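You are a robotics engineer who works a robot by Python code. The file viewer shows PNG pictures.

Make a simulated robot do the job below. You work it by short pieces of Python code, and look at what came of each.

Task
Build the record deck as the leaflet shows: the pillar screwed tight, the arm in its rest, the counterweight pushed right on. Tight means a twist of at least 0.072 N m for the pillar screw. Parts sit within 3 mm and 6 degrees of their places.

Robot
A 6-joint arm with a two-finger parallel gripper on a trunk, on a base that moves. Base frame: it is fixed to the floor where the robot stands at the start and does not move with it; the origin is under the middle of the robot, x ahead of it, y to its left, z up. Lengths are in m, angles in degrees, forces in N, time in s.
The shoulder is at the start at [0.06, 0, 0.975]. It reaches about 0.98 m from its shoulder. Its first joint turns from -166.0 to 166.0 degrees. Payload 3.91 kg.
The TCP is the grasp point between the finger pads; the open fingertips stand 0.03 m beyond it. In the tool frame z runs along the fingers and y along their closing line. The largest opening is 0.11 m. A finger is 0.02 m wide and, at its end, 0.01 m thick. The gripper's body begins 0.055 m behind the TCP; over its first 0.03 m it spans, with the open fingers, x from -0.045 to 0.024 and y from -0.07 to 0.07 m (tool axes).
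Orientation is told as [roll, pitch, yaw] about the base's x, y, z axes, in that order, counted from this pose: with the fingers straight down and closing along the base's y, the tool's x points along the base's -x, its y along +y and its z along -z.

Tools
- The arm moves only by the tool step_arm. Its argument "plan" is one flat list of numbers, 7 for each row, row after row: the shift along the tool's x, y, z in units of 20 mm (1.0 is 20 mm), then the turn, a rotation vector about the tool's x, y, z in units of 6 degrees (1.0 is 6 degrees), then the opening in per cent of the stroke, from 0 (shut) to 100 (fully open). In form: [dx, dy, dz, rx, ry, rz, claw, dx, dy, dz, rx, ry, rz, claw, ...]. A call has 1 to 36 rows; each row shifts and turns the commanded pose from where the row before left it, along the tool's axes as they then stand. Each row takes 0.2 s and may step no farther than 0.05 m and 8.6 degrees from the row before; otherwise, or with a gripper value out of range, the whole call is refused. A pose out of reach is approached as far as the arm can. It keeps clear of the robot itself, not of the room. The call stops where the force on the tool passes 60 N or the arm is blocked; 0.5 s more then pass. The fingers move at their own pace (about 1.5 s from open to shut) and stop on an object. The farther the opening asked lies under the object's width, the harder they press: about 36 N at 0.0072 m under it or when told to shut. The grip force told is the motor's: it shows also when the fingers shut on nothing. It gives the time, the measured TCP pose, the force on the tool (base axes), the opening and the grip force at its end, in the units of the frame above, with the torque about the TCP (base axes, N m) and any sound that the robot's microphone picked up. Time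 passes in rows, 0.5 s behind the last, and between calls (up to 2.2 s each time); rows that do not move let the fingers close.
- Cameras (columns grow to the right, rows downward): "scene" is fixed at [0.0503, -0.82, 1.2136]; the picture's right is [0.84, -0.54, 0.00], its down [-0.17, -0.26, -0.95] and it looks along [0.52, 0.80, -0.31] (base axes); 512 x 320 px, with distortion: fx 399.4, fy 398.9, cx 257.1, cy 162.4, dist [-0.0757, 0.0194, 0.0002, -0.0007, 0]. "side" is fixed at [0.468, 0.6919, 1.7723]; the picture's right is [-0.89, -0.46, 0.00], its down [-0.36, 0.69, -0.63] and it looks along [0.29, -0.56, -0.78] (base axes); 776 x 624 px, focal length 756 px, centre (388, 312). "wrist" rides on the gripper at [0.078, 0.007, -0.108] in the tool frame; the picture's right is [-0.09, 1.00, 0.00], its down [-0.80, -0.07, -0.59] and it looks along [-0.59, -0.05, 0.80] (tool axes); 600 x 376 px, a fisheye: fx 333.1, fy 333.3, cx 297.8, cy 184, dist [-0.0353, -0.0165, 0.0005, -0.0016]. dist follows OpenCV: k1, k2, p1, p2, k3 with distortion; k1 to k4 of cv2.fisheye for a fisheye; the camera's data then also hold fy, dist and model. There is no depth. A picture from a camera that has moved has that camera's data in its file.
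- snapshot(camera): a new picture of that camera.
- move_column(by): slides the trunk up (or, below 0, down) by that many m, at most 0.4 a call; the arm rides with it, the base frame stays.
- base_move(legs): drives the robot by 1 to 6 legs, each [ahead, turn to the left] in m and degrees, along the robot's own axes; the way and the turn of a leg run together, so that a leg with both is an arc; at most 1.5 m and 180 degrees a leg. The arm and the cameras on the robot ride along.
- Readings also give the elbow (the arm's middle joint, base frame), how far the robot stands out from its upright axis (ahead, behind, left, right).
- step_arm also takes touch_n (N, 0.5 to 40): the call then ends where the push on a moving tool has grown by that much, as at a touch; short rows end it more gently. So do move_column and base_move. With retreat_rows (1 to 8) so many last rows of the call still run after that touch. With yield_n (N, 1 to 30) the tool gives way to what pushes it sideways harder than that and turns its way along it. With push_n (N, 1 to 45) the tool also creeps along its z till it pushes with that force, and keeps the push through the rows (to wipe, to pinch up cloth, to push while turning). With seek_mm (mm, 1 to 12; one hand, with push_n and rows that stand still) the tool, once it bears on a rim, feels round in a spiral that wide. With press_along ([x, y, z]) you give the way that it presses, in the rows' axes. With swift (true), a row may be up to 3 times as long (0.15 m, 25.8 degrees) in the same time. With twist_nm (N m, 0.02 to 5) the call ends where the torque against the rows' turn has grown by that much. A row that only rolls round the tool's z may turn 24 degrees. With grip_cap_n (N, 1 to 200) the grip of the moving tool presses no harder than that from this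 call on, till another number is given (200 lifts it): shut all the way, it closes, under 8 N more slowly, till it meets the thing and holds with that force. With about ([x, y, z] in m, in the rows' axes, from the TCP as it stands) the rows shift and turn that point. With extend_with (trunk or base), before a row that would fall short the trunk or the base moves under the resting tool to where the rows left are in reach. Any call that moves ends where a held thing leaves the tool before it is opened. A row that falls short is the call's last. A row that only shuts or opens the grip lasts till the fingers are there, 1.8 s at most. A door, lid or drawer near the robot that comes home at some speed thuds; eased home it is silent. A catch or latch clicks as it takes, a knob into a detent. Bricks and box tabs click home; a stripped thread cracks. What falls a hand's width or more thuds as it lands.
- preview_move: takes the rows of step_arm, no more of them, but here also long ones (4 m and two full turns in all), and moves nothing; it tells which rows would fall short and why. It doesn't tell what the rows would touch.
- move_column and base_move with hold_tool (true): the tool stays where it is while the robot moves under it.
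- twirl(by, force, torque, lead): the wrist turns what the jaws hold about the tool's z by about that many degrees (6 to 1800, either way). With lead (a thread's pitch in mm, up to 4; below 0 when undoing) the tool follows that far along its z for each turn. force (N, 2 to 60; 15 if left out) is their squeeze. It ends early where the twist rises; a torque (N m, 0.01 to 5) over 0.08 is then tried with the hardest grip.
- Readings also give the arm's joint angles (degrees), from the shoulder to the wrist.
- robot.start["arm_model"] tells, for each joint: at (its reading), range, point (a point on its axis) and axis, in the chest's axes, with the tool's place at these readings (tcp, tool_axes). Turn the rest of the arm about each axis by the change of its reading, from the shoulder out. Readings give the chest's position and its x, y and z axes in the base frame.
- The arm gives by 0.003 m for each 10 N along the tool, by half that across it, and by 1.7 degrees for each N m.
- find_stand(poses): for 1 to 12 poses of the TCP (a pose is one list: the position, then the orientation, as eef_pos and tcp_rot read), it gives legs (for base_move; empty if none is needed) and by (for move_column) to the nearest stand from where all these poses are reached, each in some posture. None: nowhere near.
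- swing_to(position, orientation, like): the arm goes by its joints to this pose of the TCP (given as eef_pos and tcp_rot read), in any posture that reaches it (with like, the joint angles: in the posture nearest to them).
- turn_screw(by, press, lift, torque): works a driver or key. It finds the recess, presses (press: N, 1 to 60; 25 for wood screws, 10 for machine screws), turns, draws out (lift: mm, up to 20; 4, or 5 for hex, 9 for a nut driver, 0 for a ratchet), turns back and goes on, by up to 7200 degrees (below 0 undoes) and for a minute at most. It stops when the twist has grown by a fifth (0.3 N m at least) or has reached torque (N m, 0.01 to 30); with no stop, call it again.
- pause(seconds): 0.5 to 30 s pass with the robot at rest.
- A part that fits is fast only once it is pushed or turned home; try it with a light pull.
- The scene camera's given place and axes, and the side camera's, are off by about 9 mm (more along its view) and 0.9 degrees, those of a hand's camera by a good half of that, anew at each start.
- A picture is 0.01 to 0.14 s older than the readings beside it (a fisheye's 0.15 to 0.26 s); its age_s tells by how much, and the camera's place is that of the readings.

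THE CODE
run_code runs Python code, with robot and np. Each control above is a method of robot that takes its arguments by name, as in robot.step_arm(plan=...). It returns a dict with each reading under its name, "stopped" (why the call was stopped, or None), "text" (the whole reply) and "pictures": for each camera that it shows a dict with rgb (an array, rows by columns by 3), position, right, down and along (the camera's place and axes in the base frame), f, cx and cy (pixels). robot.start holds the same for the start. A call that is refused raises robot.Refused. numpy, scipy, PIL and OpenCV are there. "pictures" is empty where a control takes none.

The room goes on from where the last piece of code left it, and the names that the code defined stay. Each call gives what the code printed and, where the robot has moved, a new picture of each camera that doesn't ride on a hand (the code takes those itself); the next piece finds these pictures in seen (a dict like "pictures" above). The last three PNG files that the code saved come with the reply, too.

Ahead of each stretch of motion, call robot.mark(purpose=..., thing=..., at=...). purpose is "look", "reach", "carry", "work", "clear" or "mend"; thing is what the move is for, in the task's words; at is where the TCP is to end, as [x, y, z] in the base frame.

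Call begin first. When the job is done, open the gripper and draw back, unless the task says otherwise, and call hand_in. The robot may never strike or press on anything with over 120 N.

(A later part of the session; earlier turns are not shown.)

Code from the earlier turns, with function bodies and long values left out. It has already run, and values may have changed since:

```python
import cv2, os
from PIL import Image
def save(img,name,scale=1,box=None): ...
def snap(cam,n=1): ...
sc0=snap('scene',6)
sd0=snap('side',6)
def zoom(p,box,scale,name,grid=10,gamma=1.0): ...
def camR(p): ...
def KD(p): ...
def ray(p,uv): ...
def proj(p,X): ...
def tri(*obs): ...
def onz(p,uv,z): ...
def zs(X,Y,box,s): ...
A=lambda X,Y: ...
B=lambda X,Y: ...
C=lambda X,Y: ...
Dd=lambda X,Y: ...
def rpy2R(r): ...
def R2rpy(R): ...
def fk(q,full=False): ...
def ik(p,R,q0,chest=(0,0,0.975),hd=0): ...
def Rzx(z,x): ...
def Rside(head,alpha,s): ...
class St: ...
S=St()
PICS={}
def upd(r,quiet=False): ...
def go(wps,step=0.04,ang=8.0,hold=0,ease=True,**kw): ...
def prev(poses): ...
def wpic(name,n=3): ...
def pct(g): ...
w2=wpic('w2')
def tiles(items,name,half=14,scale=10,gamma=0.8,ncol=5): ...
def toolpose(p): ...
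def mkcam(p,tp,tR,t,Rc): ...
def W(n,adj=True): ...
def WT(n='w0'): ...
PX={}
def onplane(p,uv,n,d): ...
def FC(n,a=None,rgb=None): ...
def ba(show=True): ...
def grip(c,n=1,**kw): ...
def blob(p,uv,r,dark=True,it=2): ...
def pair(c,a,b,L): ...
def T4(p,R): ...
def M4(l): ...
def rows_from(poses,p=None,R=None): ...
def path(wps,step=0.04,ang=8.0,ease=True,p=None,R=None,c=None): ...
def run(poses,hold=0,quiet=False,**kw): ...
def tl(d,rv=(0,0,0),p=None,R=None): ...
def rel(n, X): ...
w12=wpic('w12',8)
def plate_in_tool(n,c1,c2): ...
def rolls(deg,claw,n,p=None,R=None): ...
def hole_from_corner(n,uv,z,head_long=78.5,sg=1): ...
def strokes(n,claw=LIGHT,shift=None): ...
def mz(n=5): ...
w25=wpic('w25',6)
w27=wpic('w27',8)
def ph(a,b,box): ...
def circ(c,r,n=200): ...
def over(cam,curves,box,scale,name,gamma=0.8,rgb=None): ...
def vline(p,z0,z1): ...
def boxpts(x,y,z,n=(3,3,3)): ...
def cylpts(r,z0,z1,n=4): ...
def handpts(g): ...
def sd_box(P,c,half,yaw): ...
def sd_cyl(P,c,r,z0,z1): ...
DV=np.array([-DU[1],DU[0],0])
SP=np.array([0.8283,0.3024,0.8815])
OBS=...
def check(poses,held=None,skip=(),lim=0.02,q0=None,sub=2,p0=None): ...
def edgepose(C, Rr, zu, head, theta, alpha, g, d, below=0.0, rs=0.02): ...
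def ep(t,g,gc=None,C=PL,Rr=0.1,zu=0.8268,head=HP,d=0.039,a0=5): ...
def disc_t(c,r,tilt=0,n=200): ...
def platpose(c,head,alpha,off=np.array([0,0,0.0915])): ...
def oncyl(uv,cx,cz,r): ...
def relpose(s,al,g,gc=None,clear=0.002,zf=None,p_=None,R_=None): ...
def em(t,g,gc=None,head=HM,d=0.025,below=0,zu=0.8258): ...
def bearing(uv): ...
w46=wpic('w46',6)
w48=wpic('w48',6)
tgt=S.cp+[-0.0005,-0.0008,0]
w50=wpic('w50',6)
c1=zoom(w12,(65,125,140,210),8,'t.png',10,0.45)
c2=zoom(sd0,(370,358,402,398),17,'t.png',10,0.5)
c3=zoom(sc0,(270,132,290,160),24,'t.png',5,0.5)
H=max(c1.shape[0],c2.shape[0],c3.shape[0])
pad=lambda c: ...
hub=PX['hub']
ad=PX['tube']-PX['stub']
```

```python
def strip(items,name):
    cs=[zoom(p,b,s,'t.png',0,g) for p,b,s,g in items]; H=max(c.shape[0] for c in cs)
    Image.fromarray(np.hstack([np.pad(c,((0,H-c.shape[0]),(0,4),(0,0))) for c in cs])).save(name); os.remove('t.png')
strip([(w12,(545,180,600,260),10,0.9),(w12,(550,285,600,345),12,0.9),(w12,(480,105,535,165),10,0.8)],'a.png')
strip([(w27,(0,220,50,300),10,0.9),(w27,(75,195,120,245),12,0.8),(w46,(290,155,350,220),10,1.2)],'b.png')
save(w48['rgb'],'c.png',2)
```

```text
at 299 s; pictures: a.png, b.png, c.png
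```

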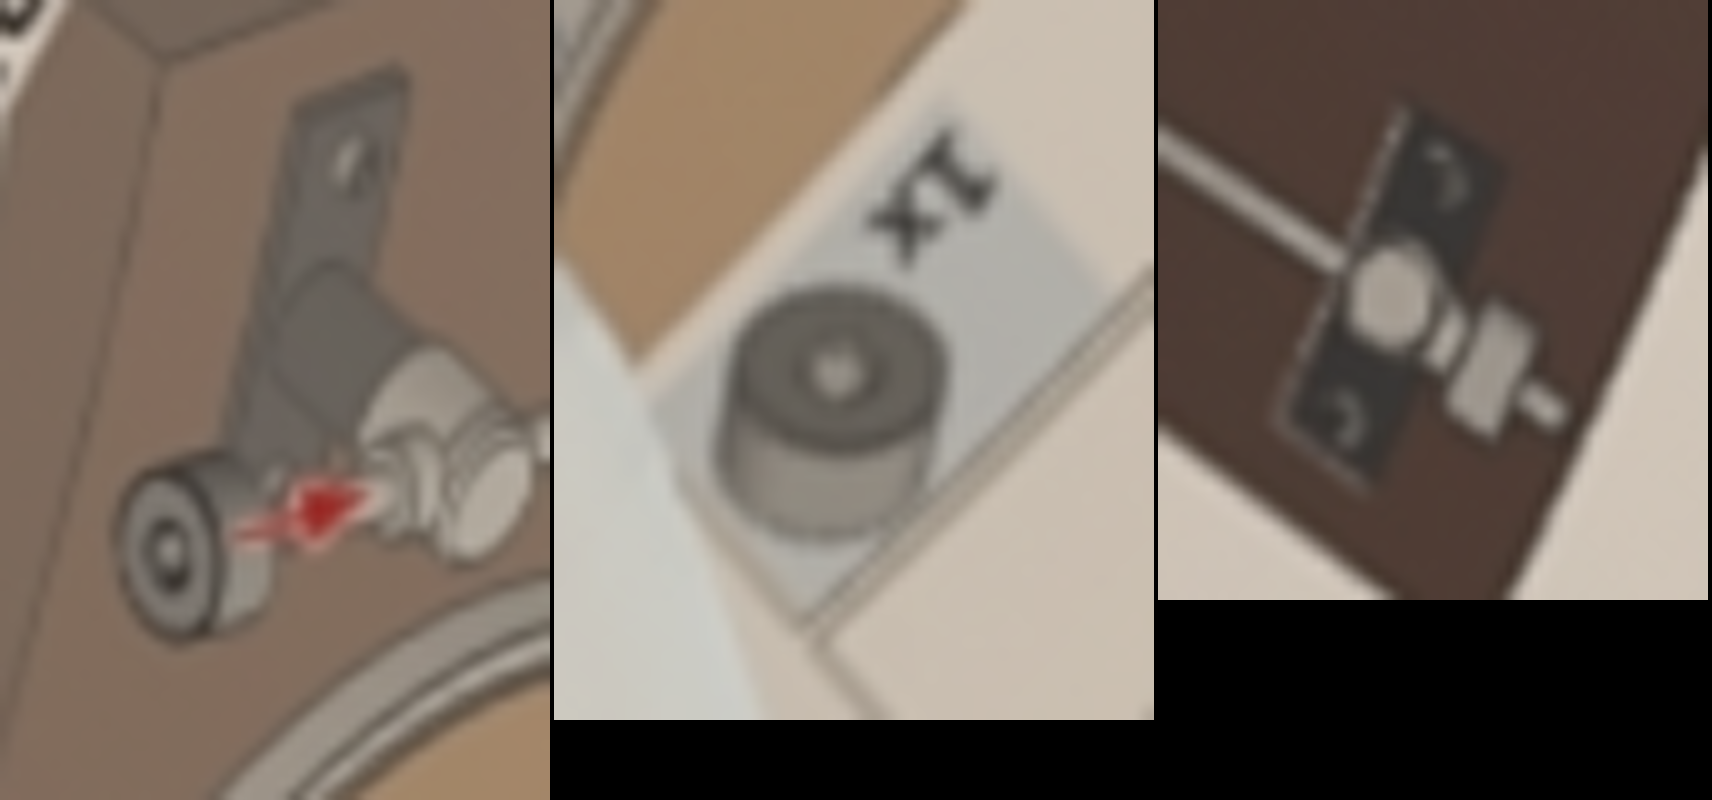

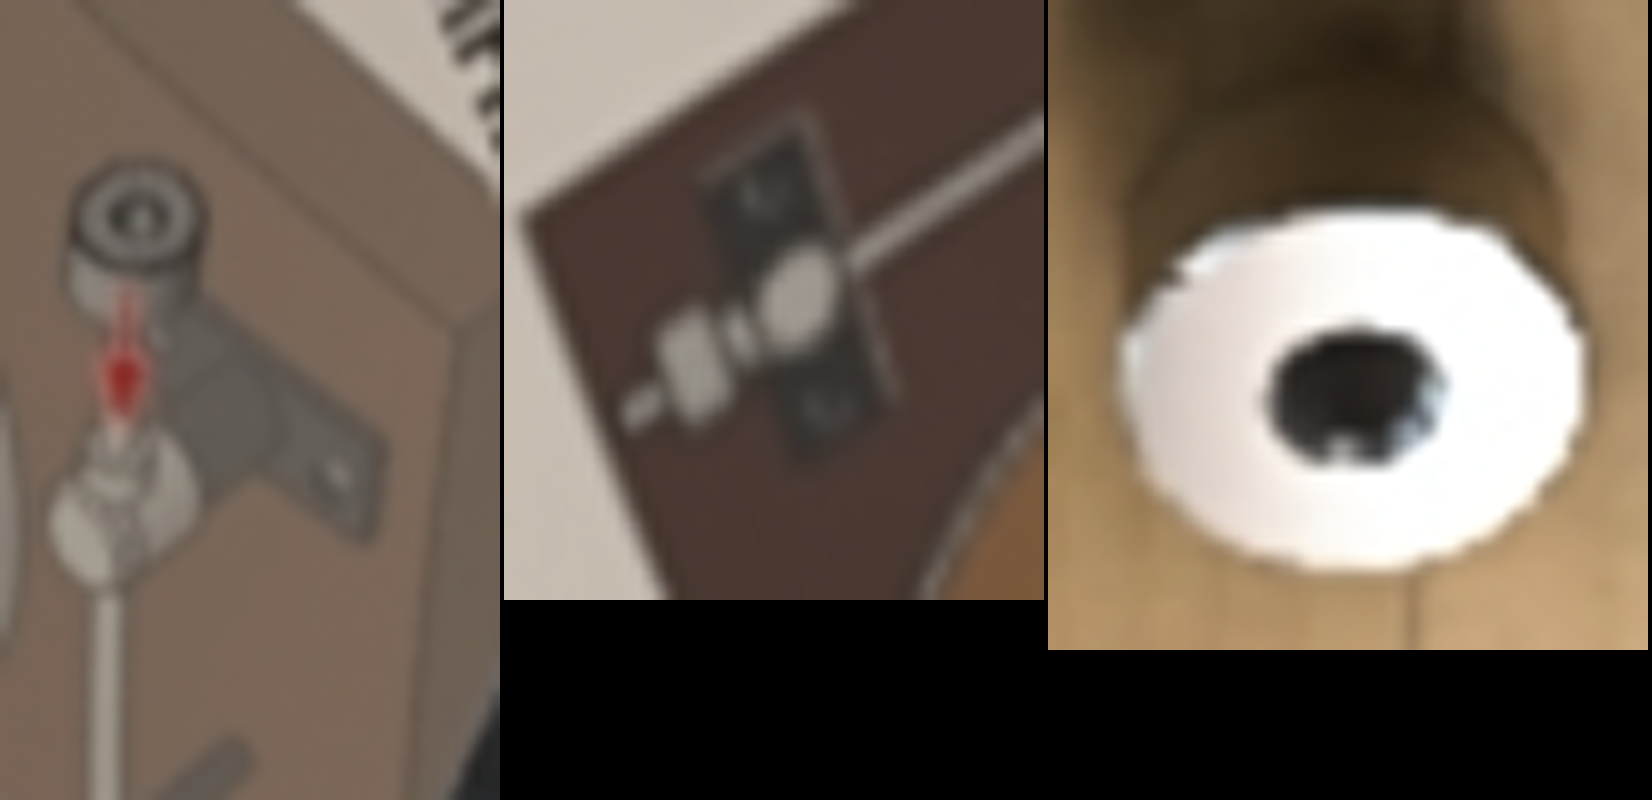

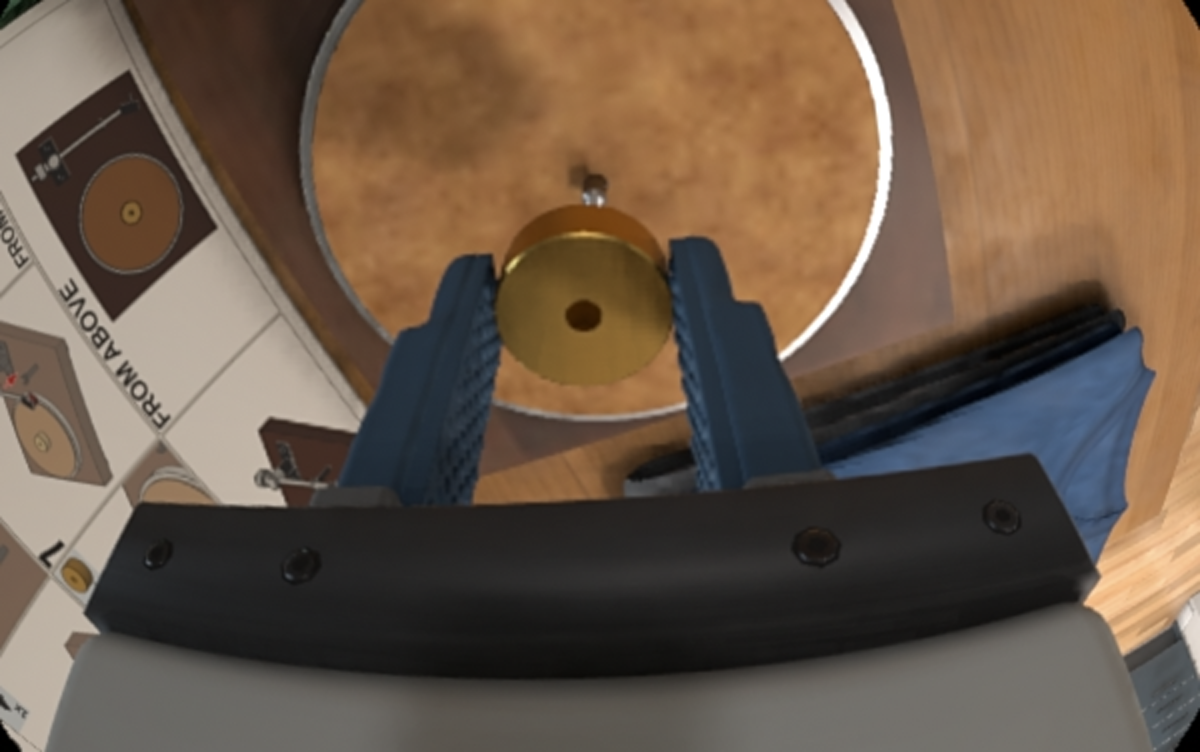

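```python
import inspect
print(S.p, R2rpy(S.R), S.cp, S.claw, S.gap, S.q)
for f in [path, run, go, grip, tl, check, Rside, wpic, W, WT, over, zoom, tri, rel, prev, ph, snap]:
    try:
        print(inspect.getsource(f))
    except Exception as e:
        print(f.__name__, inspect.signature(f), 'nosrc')
print(OBS.keys())
print({k:np.round(v,4) for k,v in PX.items()})
```

```text
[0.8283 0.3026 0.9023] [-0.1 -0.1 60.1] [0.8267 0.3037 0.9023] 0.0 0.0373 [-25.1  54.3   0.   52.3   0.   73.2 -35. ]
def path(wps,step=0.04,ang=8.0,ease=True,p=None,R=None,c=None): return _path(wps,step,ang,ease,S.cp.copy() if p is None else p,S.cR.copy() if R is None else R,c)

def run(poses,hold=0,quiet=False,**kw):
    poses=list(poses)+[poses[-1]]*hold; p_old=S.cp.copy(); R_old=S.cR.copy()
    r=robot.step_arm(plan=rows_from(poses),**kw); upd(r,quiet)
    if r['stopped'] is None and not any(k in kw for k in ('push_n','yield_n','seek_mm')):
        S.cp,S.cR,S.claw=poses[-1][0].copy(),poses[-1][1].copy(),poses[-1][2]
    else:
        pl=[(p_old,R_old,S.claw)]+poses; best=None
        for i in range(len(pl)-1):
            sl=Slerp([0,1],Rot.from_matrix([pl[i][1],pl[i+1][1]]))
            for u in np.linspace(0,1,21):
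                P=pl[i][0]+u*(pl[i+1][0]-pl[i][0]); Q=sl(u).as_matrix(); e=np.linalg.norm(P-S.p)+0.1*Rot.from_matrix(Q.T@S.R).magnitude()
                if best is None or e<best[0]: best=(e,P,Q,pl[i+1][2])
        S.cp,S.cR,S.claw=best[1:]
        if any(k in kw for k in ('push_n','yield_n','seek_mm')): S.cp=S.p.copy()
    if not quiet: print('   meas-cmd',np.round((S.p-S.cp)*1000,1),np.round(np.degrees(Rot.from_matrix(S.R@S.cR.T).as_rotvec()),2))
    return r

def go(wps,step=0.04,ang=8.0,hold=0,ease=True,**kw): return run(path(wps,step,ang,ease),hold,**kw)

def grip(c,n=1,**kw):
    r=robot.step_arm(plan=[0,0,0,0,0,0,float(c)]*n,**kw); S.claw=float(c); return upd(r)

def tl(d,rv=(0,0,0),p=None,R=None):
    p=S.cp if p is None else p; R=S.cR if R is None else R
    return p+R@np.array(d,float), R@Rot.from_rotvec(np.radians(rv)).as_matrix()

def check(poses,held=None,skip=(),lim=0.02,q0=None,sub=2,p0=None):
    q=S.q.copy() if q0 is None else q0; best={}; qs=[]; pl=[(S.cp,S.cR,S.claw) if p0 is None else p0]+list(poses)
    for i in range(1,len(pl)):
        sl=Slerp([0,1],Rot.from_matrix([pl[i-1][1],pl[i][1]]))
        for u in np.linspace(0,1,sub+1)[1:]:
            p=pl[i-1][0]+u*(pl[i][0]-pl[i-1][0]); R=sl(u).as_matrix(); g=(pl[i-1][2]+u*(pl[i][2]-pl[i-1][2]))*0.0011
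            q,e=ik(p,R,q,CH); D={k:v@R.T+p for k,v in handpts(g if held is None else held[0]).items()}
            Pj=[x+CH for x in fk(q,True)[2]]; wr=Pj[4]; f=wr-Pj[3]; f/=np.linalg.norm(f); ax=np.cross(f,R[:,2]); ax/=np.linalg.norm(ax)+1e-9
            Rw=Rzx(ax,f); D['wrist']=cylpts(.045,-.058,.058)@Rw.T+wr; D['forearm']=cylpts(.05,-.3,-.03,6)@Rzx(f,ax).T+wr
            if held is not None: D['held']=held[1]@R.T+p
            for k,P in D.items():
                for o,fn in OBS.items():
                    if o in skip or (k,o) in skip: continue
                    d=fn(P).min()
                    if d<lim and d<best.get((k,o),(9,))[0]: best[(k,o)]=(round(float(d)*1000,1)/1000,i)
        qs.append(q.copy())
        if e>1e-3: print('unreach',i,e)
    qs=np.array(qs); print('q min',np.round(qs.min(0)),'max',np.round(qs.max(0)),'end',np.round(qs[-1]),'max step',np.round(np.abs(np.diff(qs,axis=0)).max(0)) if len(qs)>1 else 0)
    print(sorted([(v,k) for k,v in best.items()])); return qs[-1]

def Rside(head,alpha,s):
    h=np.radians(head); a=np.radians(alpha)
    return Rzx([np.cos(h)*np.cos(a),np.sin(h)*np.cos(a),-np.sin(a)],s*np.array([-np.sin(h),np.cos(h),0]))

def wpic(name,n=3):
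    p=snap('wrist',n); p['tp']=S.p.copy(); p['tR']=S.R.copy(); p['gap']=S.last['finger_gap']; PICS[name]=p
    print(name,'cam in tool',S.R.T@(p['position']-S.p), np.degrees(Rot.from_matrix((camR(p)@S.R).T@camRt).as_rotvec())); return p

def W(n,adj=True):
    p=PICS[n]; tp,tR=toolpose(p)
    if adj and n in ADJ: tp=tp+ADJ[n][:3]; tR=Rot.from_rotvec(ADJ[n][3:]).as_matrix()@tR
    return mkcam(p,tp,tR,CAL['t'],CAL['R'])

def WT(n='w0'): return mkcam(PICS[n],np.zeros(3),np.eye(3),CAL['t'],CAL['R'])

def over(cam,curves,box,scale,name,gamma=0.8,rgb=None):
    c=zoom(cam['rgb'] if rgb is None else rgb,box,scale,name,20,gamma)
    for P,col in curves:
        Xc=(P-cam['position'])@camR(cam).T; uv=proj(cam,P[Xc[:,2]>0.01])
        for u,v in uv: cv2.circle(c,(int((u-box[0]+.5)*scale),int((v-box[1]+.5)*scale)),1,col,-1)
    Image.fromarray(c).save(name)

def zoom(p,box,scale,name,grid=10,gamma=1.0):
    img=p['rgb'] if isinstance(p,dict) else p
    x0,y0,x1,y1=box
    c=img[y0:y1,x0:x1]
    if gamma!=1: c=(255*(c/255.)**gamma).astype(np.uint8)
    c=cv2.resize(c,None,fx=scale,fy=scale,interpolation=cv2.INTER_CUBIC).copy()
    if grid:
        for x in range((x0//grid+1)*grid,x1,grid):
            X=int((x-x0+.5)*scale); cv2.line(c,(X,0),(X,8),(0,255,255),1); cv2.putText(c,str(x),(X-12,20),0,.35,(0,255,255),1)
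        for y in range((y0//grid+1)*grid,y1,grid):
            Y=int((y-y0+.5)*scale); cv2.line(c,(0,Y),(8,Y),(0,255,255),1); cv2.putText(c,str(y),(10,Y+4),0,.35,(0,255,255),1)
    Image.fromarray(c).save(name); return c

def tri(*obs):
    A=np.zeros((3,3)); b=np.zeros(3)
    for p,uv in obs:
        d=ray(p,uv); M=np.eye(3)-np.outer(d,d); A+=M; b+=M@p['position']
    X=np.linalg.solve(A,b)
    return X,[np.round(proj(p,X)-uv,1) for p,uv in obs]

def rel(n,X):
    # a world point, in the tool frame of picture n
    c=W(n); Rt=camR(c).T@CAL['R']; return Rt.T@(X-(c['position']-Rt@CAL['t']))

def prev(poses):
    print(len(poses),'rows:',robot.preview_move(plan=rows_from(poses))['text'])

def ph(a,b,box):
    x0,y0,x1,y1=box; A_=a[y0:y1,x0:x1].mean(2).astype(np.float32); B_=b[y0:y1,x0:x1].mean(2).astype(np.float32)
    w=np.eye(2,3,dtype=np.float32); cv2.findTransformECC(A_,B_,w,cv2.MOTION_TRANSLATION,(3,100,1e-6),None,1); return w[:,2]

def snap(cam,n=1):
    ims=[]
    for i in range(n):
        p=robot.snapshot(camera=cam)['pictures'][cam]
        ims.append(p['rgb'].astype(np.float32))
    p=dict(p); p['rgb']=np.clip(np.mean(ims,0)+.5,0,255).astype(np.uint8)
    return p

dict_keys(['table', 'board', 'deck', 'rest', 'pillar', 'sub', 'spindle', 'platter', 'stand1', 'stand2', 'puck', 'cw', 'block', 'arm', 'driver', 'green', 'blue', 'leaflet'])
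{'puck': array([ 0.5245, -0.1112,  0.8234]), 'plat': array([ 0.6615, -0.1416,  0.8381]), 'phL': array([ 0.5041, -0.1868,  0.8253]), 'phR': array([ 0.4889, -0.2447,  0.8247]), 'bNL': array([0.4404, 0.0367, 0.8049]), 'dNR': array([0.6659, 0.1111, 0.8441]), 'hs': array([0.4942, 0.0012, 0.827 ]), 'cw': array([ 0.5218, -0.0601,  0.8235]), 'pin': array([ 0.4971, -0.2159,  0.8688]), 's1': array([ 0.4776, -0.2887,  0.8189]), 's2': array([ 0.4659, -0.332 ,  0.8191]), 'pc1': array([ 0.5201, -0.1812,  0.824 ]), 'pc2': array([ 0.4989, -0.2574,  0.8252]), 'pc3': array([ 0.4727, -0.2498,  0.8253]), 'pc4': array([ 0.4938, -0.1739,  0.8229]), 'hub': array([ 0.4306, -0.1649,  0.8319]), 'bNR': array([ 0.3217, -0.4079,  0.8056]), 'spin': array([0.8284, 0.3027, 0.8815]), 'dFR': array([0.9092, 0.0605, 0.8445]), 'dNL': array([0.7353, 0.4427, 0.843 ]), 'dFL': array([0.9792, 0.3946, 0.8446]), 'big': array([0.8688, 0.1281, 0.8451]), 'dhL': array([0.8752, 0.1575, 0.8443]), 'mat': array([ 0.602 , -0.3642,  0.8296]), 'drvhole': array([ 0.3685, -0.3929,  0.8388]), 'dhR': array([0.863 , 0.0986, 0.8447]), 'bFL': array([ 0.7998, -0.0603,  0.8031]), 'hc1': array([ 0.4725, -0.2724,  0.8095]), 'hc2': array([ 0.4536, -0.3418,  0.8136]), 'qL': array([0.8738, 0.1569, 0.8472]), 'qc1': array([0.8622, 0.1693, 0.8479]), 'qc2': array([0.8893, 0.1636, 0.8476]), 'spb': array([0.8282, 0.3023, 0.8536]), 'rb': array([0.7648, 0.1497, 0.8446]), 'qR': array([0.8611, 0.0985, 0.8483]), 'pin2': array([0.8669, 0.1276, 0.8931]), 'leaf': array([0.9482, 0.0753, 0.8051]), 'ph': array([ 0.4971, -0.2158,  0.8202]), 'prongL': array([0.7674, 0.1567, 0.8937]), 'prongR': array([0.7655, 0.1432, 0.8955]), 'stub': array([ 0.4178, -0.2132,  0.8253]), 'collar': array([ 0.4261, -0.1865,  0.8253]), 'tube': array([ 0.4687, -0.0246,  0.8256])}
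at 299 s; pictures: none, as the robot has not moved
```

```python
sd=snap('side',4); sc=snap('scene',4)
Image.fromarray(sd['rgb']).save('a.png')
c=FC('sd',rgb=sd['rgb']); u=proj(c,PX['hub']); print(u, proj(c,PX['cw']))
print(list(PICS.keys()))
print({n:(np.round(PICS[n]['tp'],3),np.round(R2rpy(PICS[n]['tR']))) for n in PICS})
Image.fromarray(cv2.resize(sc['rgb'],None,fx=2,fy=2,interpolation=cv2.INTER_CUBIC)).save('b.png')
import os; print(os.listdir('.'))
```

```text
[665.7012 327.8051] [588.1035 357.0525]
['w0', 'w1', 'w2', 'w3', 'w4', 'w5', 'w6', 'w7', 'w8', 'w9', 'w10', 'w11', 'w12', 'w13', 'w14', 'w15', 'w16', 'w17', 'tmp', 'w18', 'w19', 'w20', 'w21', 'w22', 'w23', 'w24', 'w25', 'w26', 'w27', 'w28', 'w29', 'w30', 'w31', 'w32', 'w33', 'w34', 'w35', 'w36', 'w37', 'w38', 'w39', 'w40', 'w41', 'w42', 'w43', 'w44', 'w45', 'w46', 'w47', 'w48', 'w49', 'w50']
{'w0': (array([0.37 , 0.215, 1.07 ]), array([0., 0., 0.])), 'w1': (array([0.492, 0.215, 1.07 ]), array([0., 0., 0.])), 'w2': (array([ 0.489, -0.099,  0.975]), array([-0.,  0., -9.])), 'w3': (array([ 0.489, -0.205,  0.93 ]), array([  0.,   0., -11.])), 'w4': (array([ 0.497, -0.217,  0.861]), array([ -0.,  -0., -15.])), 'w5': (array([ 0.498, -0.217,  0.861]), array([ -0.,  -0., -15.])), 'w6': (array([0.874, 0.127, 0.947]), array([  0.,  -0., -12.])), 'w7': (array([0.87 , 0.128, 0.885]), array([  0.,   0., -11.])), 'w8': (array([0.87 , 0.128, 0.884]), array([  0.,   0., -11.])), 'w9': (array([ 0.478, -0.29 ,  0.869]), array([  0.,  -0., -40.])), 'w10': (array([ 0.478, -0.29 ,  0.843]), array([  0.,  -0., -40.])), 'w11': (array([ 0.478, -0.288,  0.844]), array([  0.,  -0., -40.])), 'w12': (array([0.877, 0.157, 0.91 ]), array([ -0.,   0., -90.])), 'w13': (array([0.876, 0.158, 0.892]), array([ -0.,   0., -90.])), 'w14': (array([0.873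, 0.158, 0.879]), array([ -0.,   0., -90.])), 'w15': (array([0.873, 0.158, 0.879]), array([   0.,    0., -146.])), 'w16': (array([0.873, 0.156, 0.879]), array([  -0.,   -0., -146.])), 'w17': (array([0.873, 0.159, 0.88 ]), array([   0.,    0., -146.])), 'tmp': (array([0.861, 0.1  , 0.88 ]), array([ 0.,  0., 34.])), 'w18': (array([0.873, 0.157, 0.879]), array([  0.,  -0., -56.])), 'w19': (array([0.873, 0.157, 0.879]), array([ -0.,  -0., -68.])), 'w20': (array([0.873, 0.157, 0.879]), array([ -0.,  -0., -88.])), 'w21': (array([0.874, 0.158, 0.88 ]), array([  -0.,   -0., -136.])), 'w22': (array([0.873, 0.157, 0.879]), array([  0.,   0., -70.])), 'w23': (array([0.874, 0.158, 0.88 ]), array([   0.,    0., -142.])), 'w24': (array([0.874, 0.158, 0.88 ]), array([  0.,   0., -69.])), 'w25': (array([ 0.464, -0.331,  0.872]), array([ 0.,  0., 25.])), 'w26': (array([ 0.467, -0.332,  0.844]), array([ 0.,  0., 24.])), 'w27': (array([0.861, 0.097, 0.898]), array([ 0.,  0., 90.])), 'w28': (array([0.861, 0.098, 0.891]), array([ 0.,  0., 90.])), 'w29': (array([0.862, 0.1  , 0.881]), array([ 0.,  0., 90.])), 'w30': (array([0.86 , 0.099, 0.88 ]), array([ 0.,  0., 90.])), 'w31': (array([ 0.61 , -0.012,  0.872]), array([-85.,   0.,  22.])), 'w32': (array([ 0.628, -0.06 ,  0.862]), array([-85.,   0.,  22.])), 'w33': (array([ 0.628, -0.061,  0.856]), array([-80.,   0.,  22.])), 'w34': (array([ 0.629, -0.06 ,  0.901]), array([-87.,   0.,  24.])), 'w35': (array([0.736, 0.302, 0.896]), array([-90.,   1.,  90.])), 'w36': (array([0.735, 0.303, 0.881]), array([-90.,   0.,  90.])), 'w37': (array([0.735, 0.302, 0.867]), array([-90.,  -0.,  90.])), 'w38': (array([0.736, 0.301, 0.872]), array([-90.,   0.,  90.])), 'w39': (array([0.682, 0.303, 0.874]), array([-81.,  -0.,  90.])), 'w40': (array([ 0.585, -0.235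,  0.871]), array([-81.,   0.,   8.])), 'w41': (array([ 0.588, -0.27 ,  0.858]), array([-79.,  -0.,   8.])), 'w42': (array([0.73 , 0.3  , 0.896]), array([-87.,   0.,  90.])), 'w43': (array([0.726, 0.302, 0.892]), array([-87.,   0.,  90.])), 'w44': (array([0.728, 0.303, 0.883]), array([-87.,   0.,  90.])), 'w45': (array([0.685, 0.302, 0.883]), array([-85.,   0.,  90.])), 'w46': (array([ 0.525, -0.111,  0.879]), array([ 0.,  0., 80.])), 'w47': (array([ 0.525, -0.112,  0.84 ]), array([-0.,  0., 80.])), 'w48': (array([0.828, 0.302, 0.964]), array([-0., -0., 60.])), 'w49': (array([0.827, 0.303, 0.914]), array([-0.,  0., 60.])), 'w50': (array([0.828, 0.303, 0.902]), array([-0., -0., 60.]))}
['now.json', '.link', '.new', 'a.png', '.mark', 'c.png', 'w.png', '.shown', 'printed.txt', 'pics', 'b.png']
at 299 s; pictures: a.png, b.png
```

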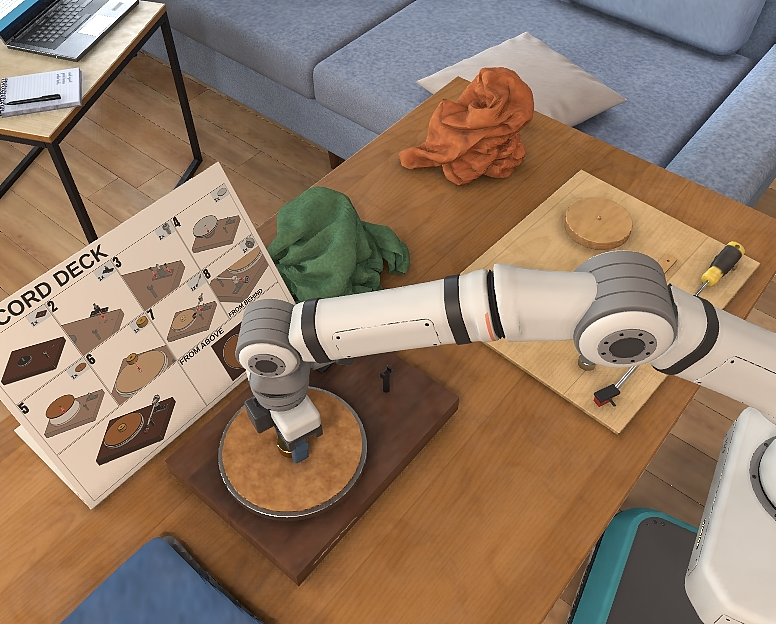

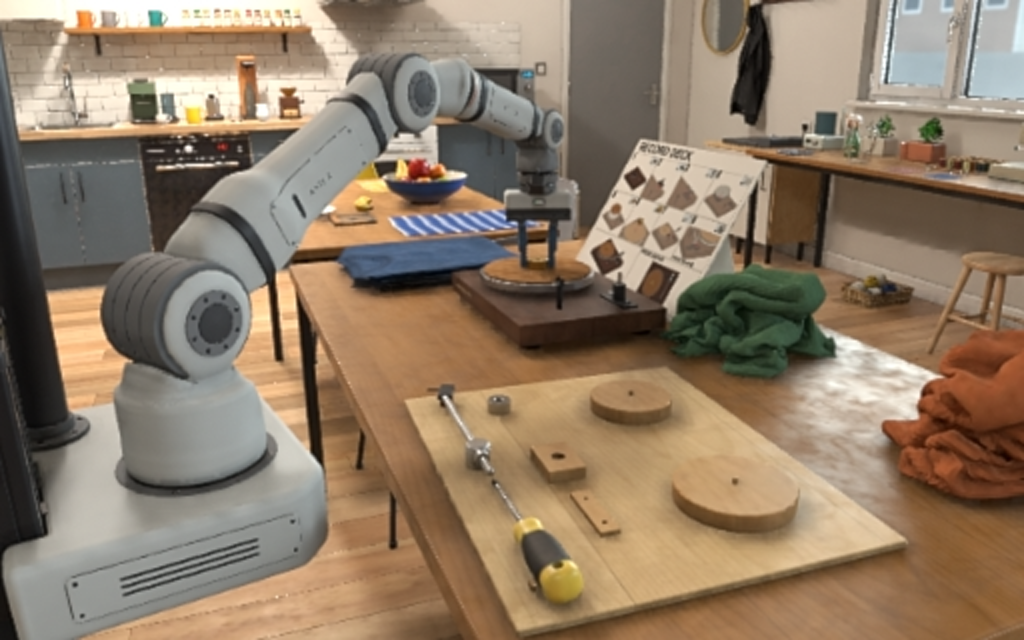

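```python
def mont(names,scale=1.0,name='a.png',cols=2):
    ims=[cv2.resize(PICS[n]['rgb'],None,fx=scale,fy=scale,interpolation=cv2.INTER_CUBIC).copy() for n in names]
    for n,i in zip(names,ims): cv2.putText(i,n,(5,15),0,.5,(255,255,0),1)
    while len(ims)%cols: ims.append(np.zeros_like(ims[0]))
    Image.fromarray(np.vstack([np.hstack(ims[i:i+cols]) for i in range(0,len(ims),cols)])).save(name)
mont(['w2','w3','w46','w47','w6','w9'],1.0,'a.png')
mont(['w35','w36','w42','w48','w15','w27'],1.0,'b.png')
zoom(sd0,(120,170,320,400),5,'c.png',0)
```

```text
at 299 s; pictures: a.png, b.png, c.png
```

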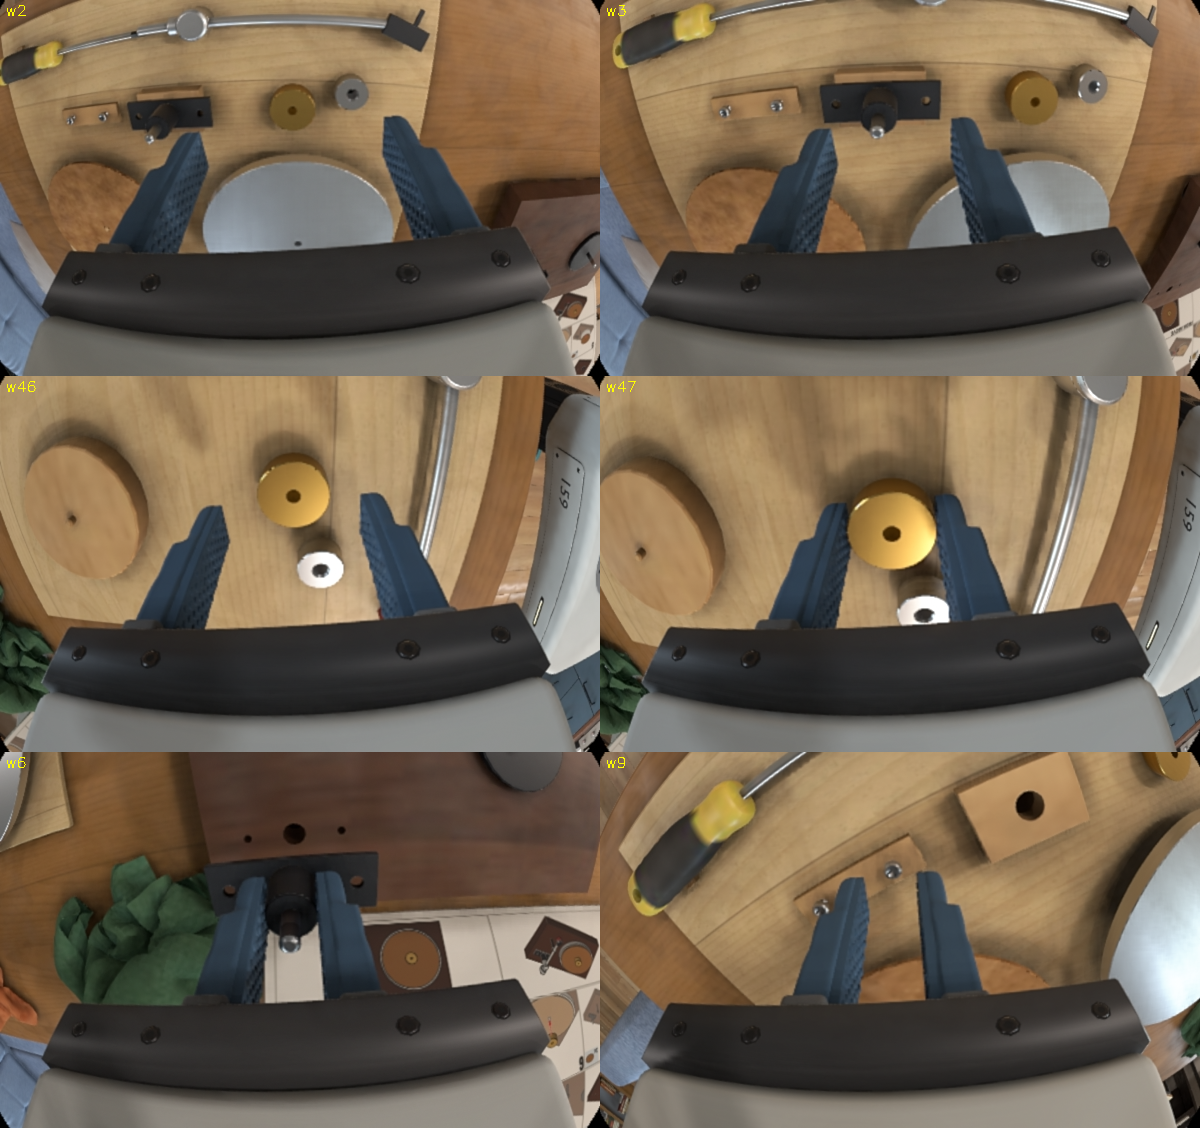

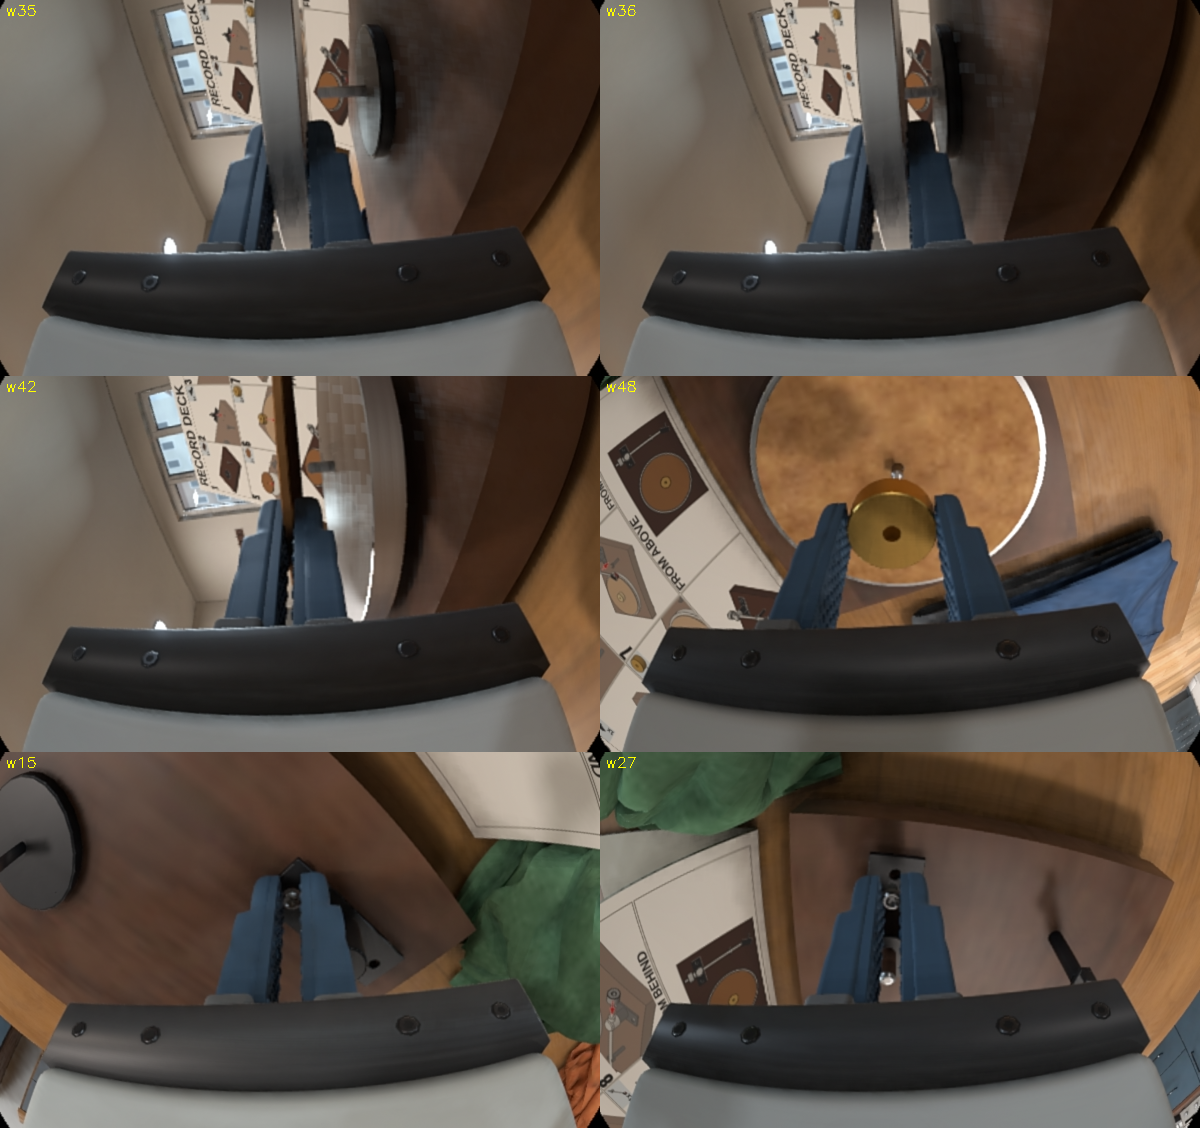

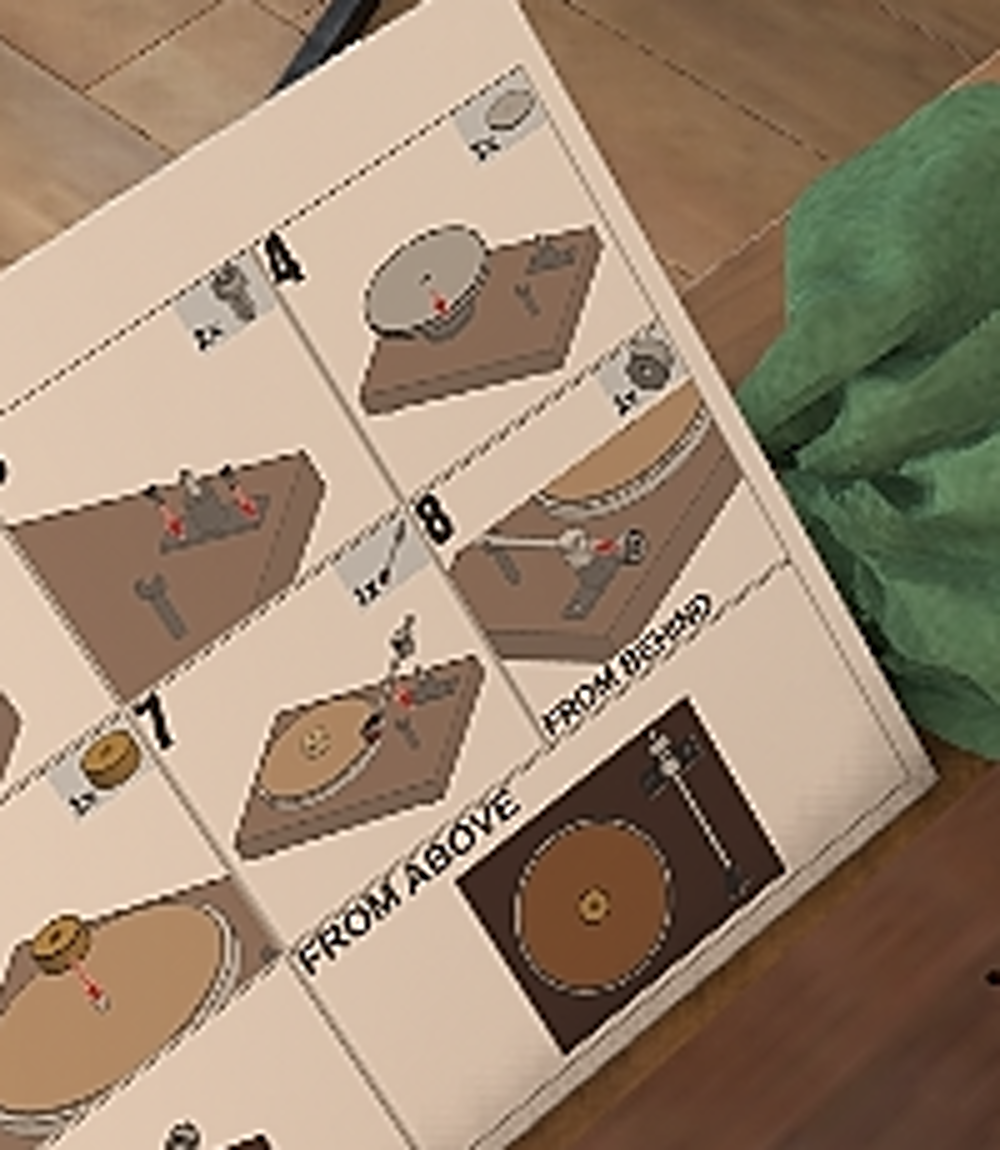

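```python
zoom(PICS['w2'],(90,0,440,70),4,'a.png',20)
sc8=snap('scene',8)
zoom(sc8,(205,185,275,265),12,'b.png',10)
zoom(sd0,(570,270,720,420),7,'c.png',10)
```

```text
at 299 s; pictures: a.png, b.png, c.png
```

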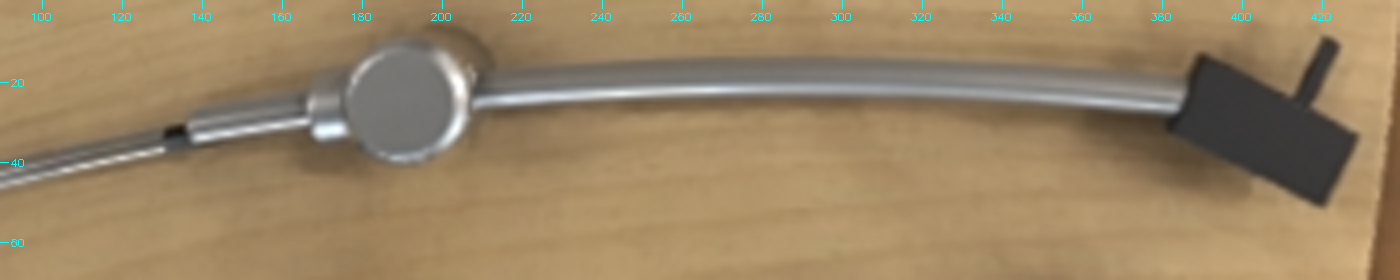

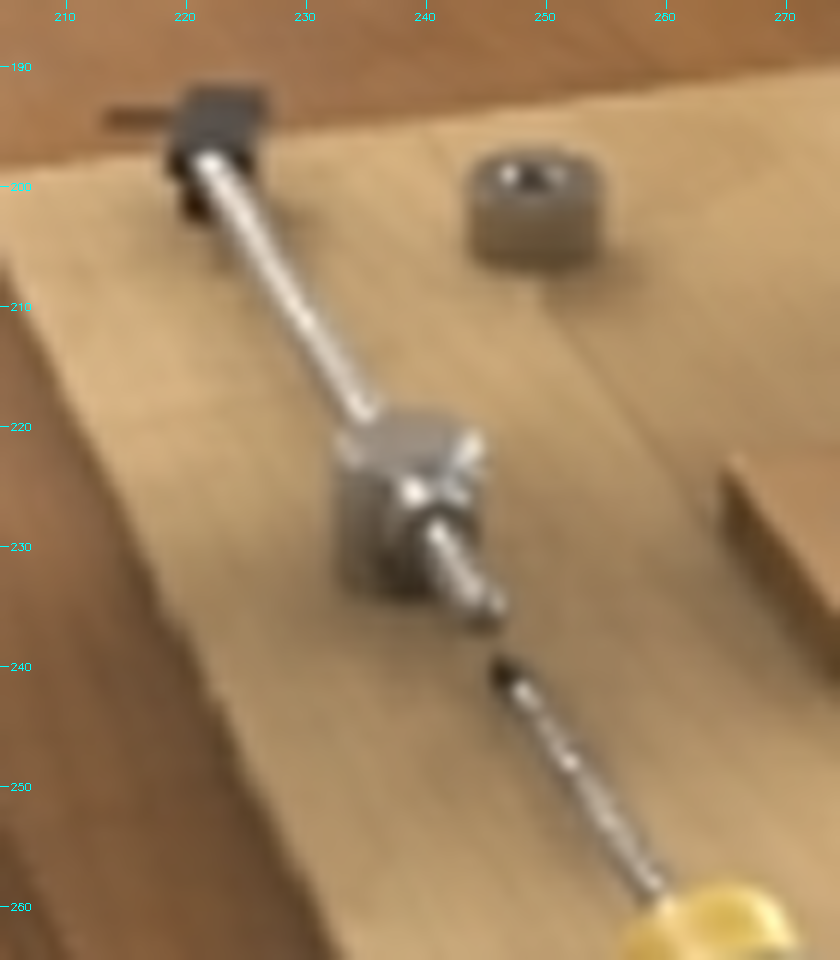

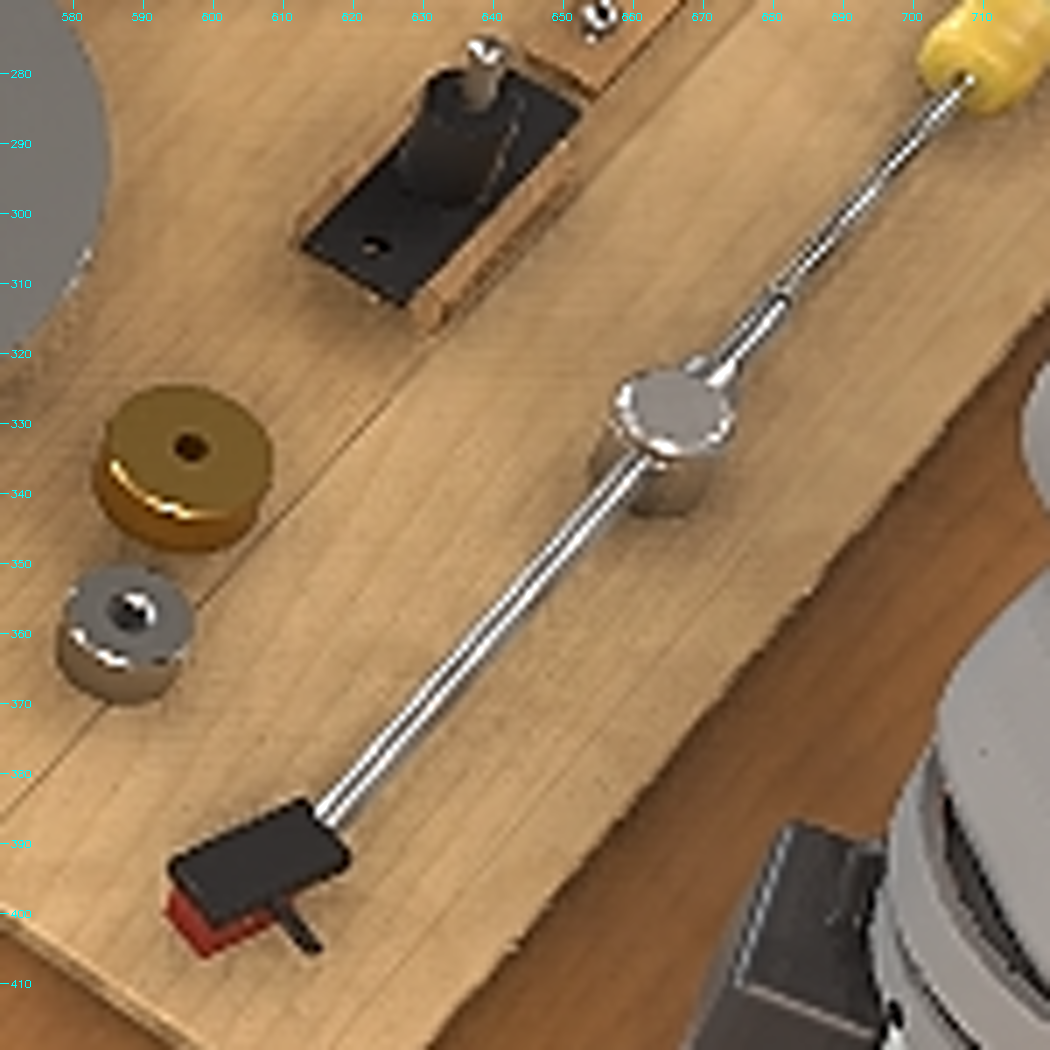

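```python
OBS['puck']=lambda P:sd_cyl(P,SP,0.019,0.86,0.886)
HUB=PX['hub'].copy(); yawA=74.9-180
RA=rpy2R([0,0,yawA])
p0=S.cp.copy(); p0[:2]=S.p[:2]
pl=path([(p0+[0,0,0.03],rpy2R([0,0,58]),48),(p0+[-0.04,-0.04,0.075],rpy2R([0,0,42]),48),([0.47,-0.125,0.94],rpy2R([0,0,-88]),48),([HUB[0],HUB[1],0.885],RA,48)],step=0.04,ang=8.2,c=48)
print(len(pl)); q=check(pl,p0=(S.cp,S.cR,48),lim=0.03); prev(pl)
check(path([([HUB[0],HUB[1],0.8415],RA,48)],p=pl[-1][0],R=RA,c=48),q0=q,p0=pl[-1])
```

```text
23
q min [-25.  -2.   0.  50.   0.  35. -34.] max [ 33.  54.   0. 142.   0.  78.  72.] end [ 33.   3.   0. 142.   0.  35.  72.] max step [5. 7. 0. 9. 0. 5. 7.]
[((0.0060999999999999995, 1), ('fin-1', 'puck')), ((0.0083, 1), ('fin+1', 'puck')), ((0.012, 1), ('fin+1', 'platter')), ((0.012, 1), ('fin-1', 'platter')), ((0.0211, 1), ('fin-1', 'spindle')), ((0.0237, 1), ('fin+1', 'spindle')), ((0.0248, 23), ('fin+1', 'arm')), ((0.0248, 23), ('fin-1', 'arm')), ((0.0265, 1), ('fin+1', 'sub')), ((0.0265, 1), ('fin-1', 'sub'))]
23 rows: every row is in reach
q min [ 33.   6.   0. 144.   0.  26.  72.] max [ 33.  10.   0. 145.   0.  30.  72.] end [ 33.  10.   0. 145.   0.  26.  72.] max step [0. 4. 0. 1. 0. 4. 0.]
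[((0.0045, 2), ('fin+1', 'board')), ((0.0045, 2), ('fin-1', 'board')), ((0.01, 2), ('fin+1', 'table')), ((0.01, 2), ('fin-1', 'table')), ((0.0124, 1), ('fin+1', 'arm')), ((0.0124, 1), ('fin-1', 'arm')), ((0.0197, 2), ('fin+1', 'block'))]
at 299 s; pictures: scene, side
```

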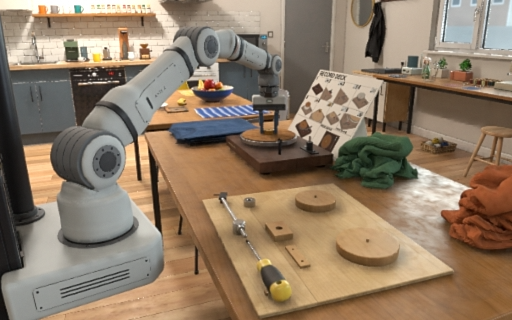

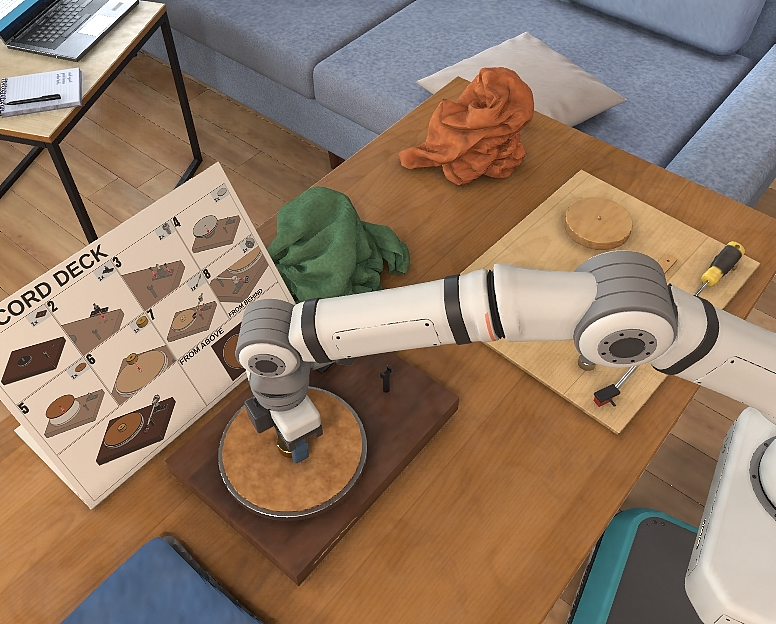

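```python
prev(pl+[(np.array([HUB[0],HUB[1],0.86]),RA,48),(np.array([HUB[0],HUB[1],0.8405]),RA,48)])
robot.mark(purpose='clear',thing='record weight (puck)',at=[float(x) for x in pl[2][0]])
grip(48)
run(pl[:3],quiet=True)
robot.mark(purpose='reach',thing='arm',at=[float(HUB[0]),float(HUB[1]),0.8415])
run(pl[3:],hold=2)
p=wpic('w51',4); zoom(p,(0,0,600,376),2,'w.png',50)
```

```text
25 rows: every row is in reach
t 299.6 p [0.8263, 0.3035, 0.9029] r [-0.1, -0.1, 60.1] F [0.2, 0.4, -0.2] M [-0.02, -0.03, 0.01] gap 0.0534 grip 0.1 q [-25.1, 54.3, 0.0, 52.4, 0.0, 73.2, -35.0] stop None ['mean force: [0.16, -0.12, -0.18]', "joints allow a turn about the tool's z of: [200.0, -130.0]"]
t 305.2 p [0.43, -0.1642, 0.8846] r [0.1, 0.1, -105.1] F [-0.4, 0.8, -0.5] M [0.01, 0.01, 0.02] gap 0.0534 grip 0.1 q [33.6, 2.7, 0.0, 142.6, 0.2, 34.5, 71.3] stop None ['mean force: [-0.25, -0.42, -0.1]', "joints allow a turn about the tool's z of: [100.0, -240.0]"]
   meas-cmd [-0.6  0.7 -0.4] [ 0.07 -0.12 -0.  ]
w51 cam in tool [ 0.0764  0.0052 -0.109 ] [-0.0841 -0.0635 -0.1307]
at 305 s; pictures: scene, side, w.png
```

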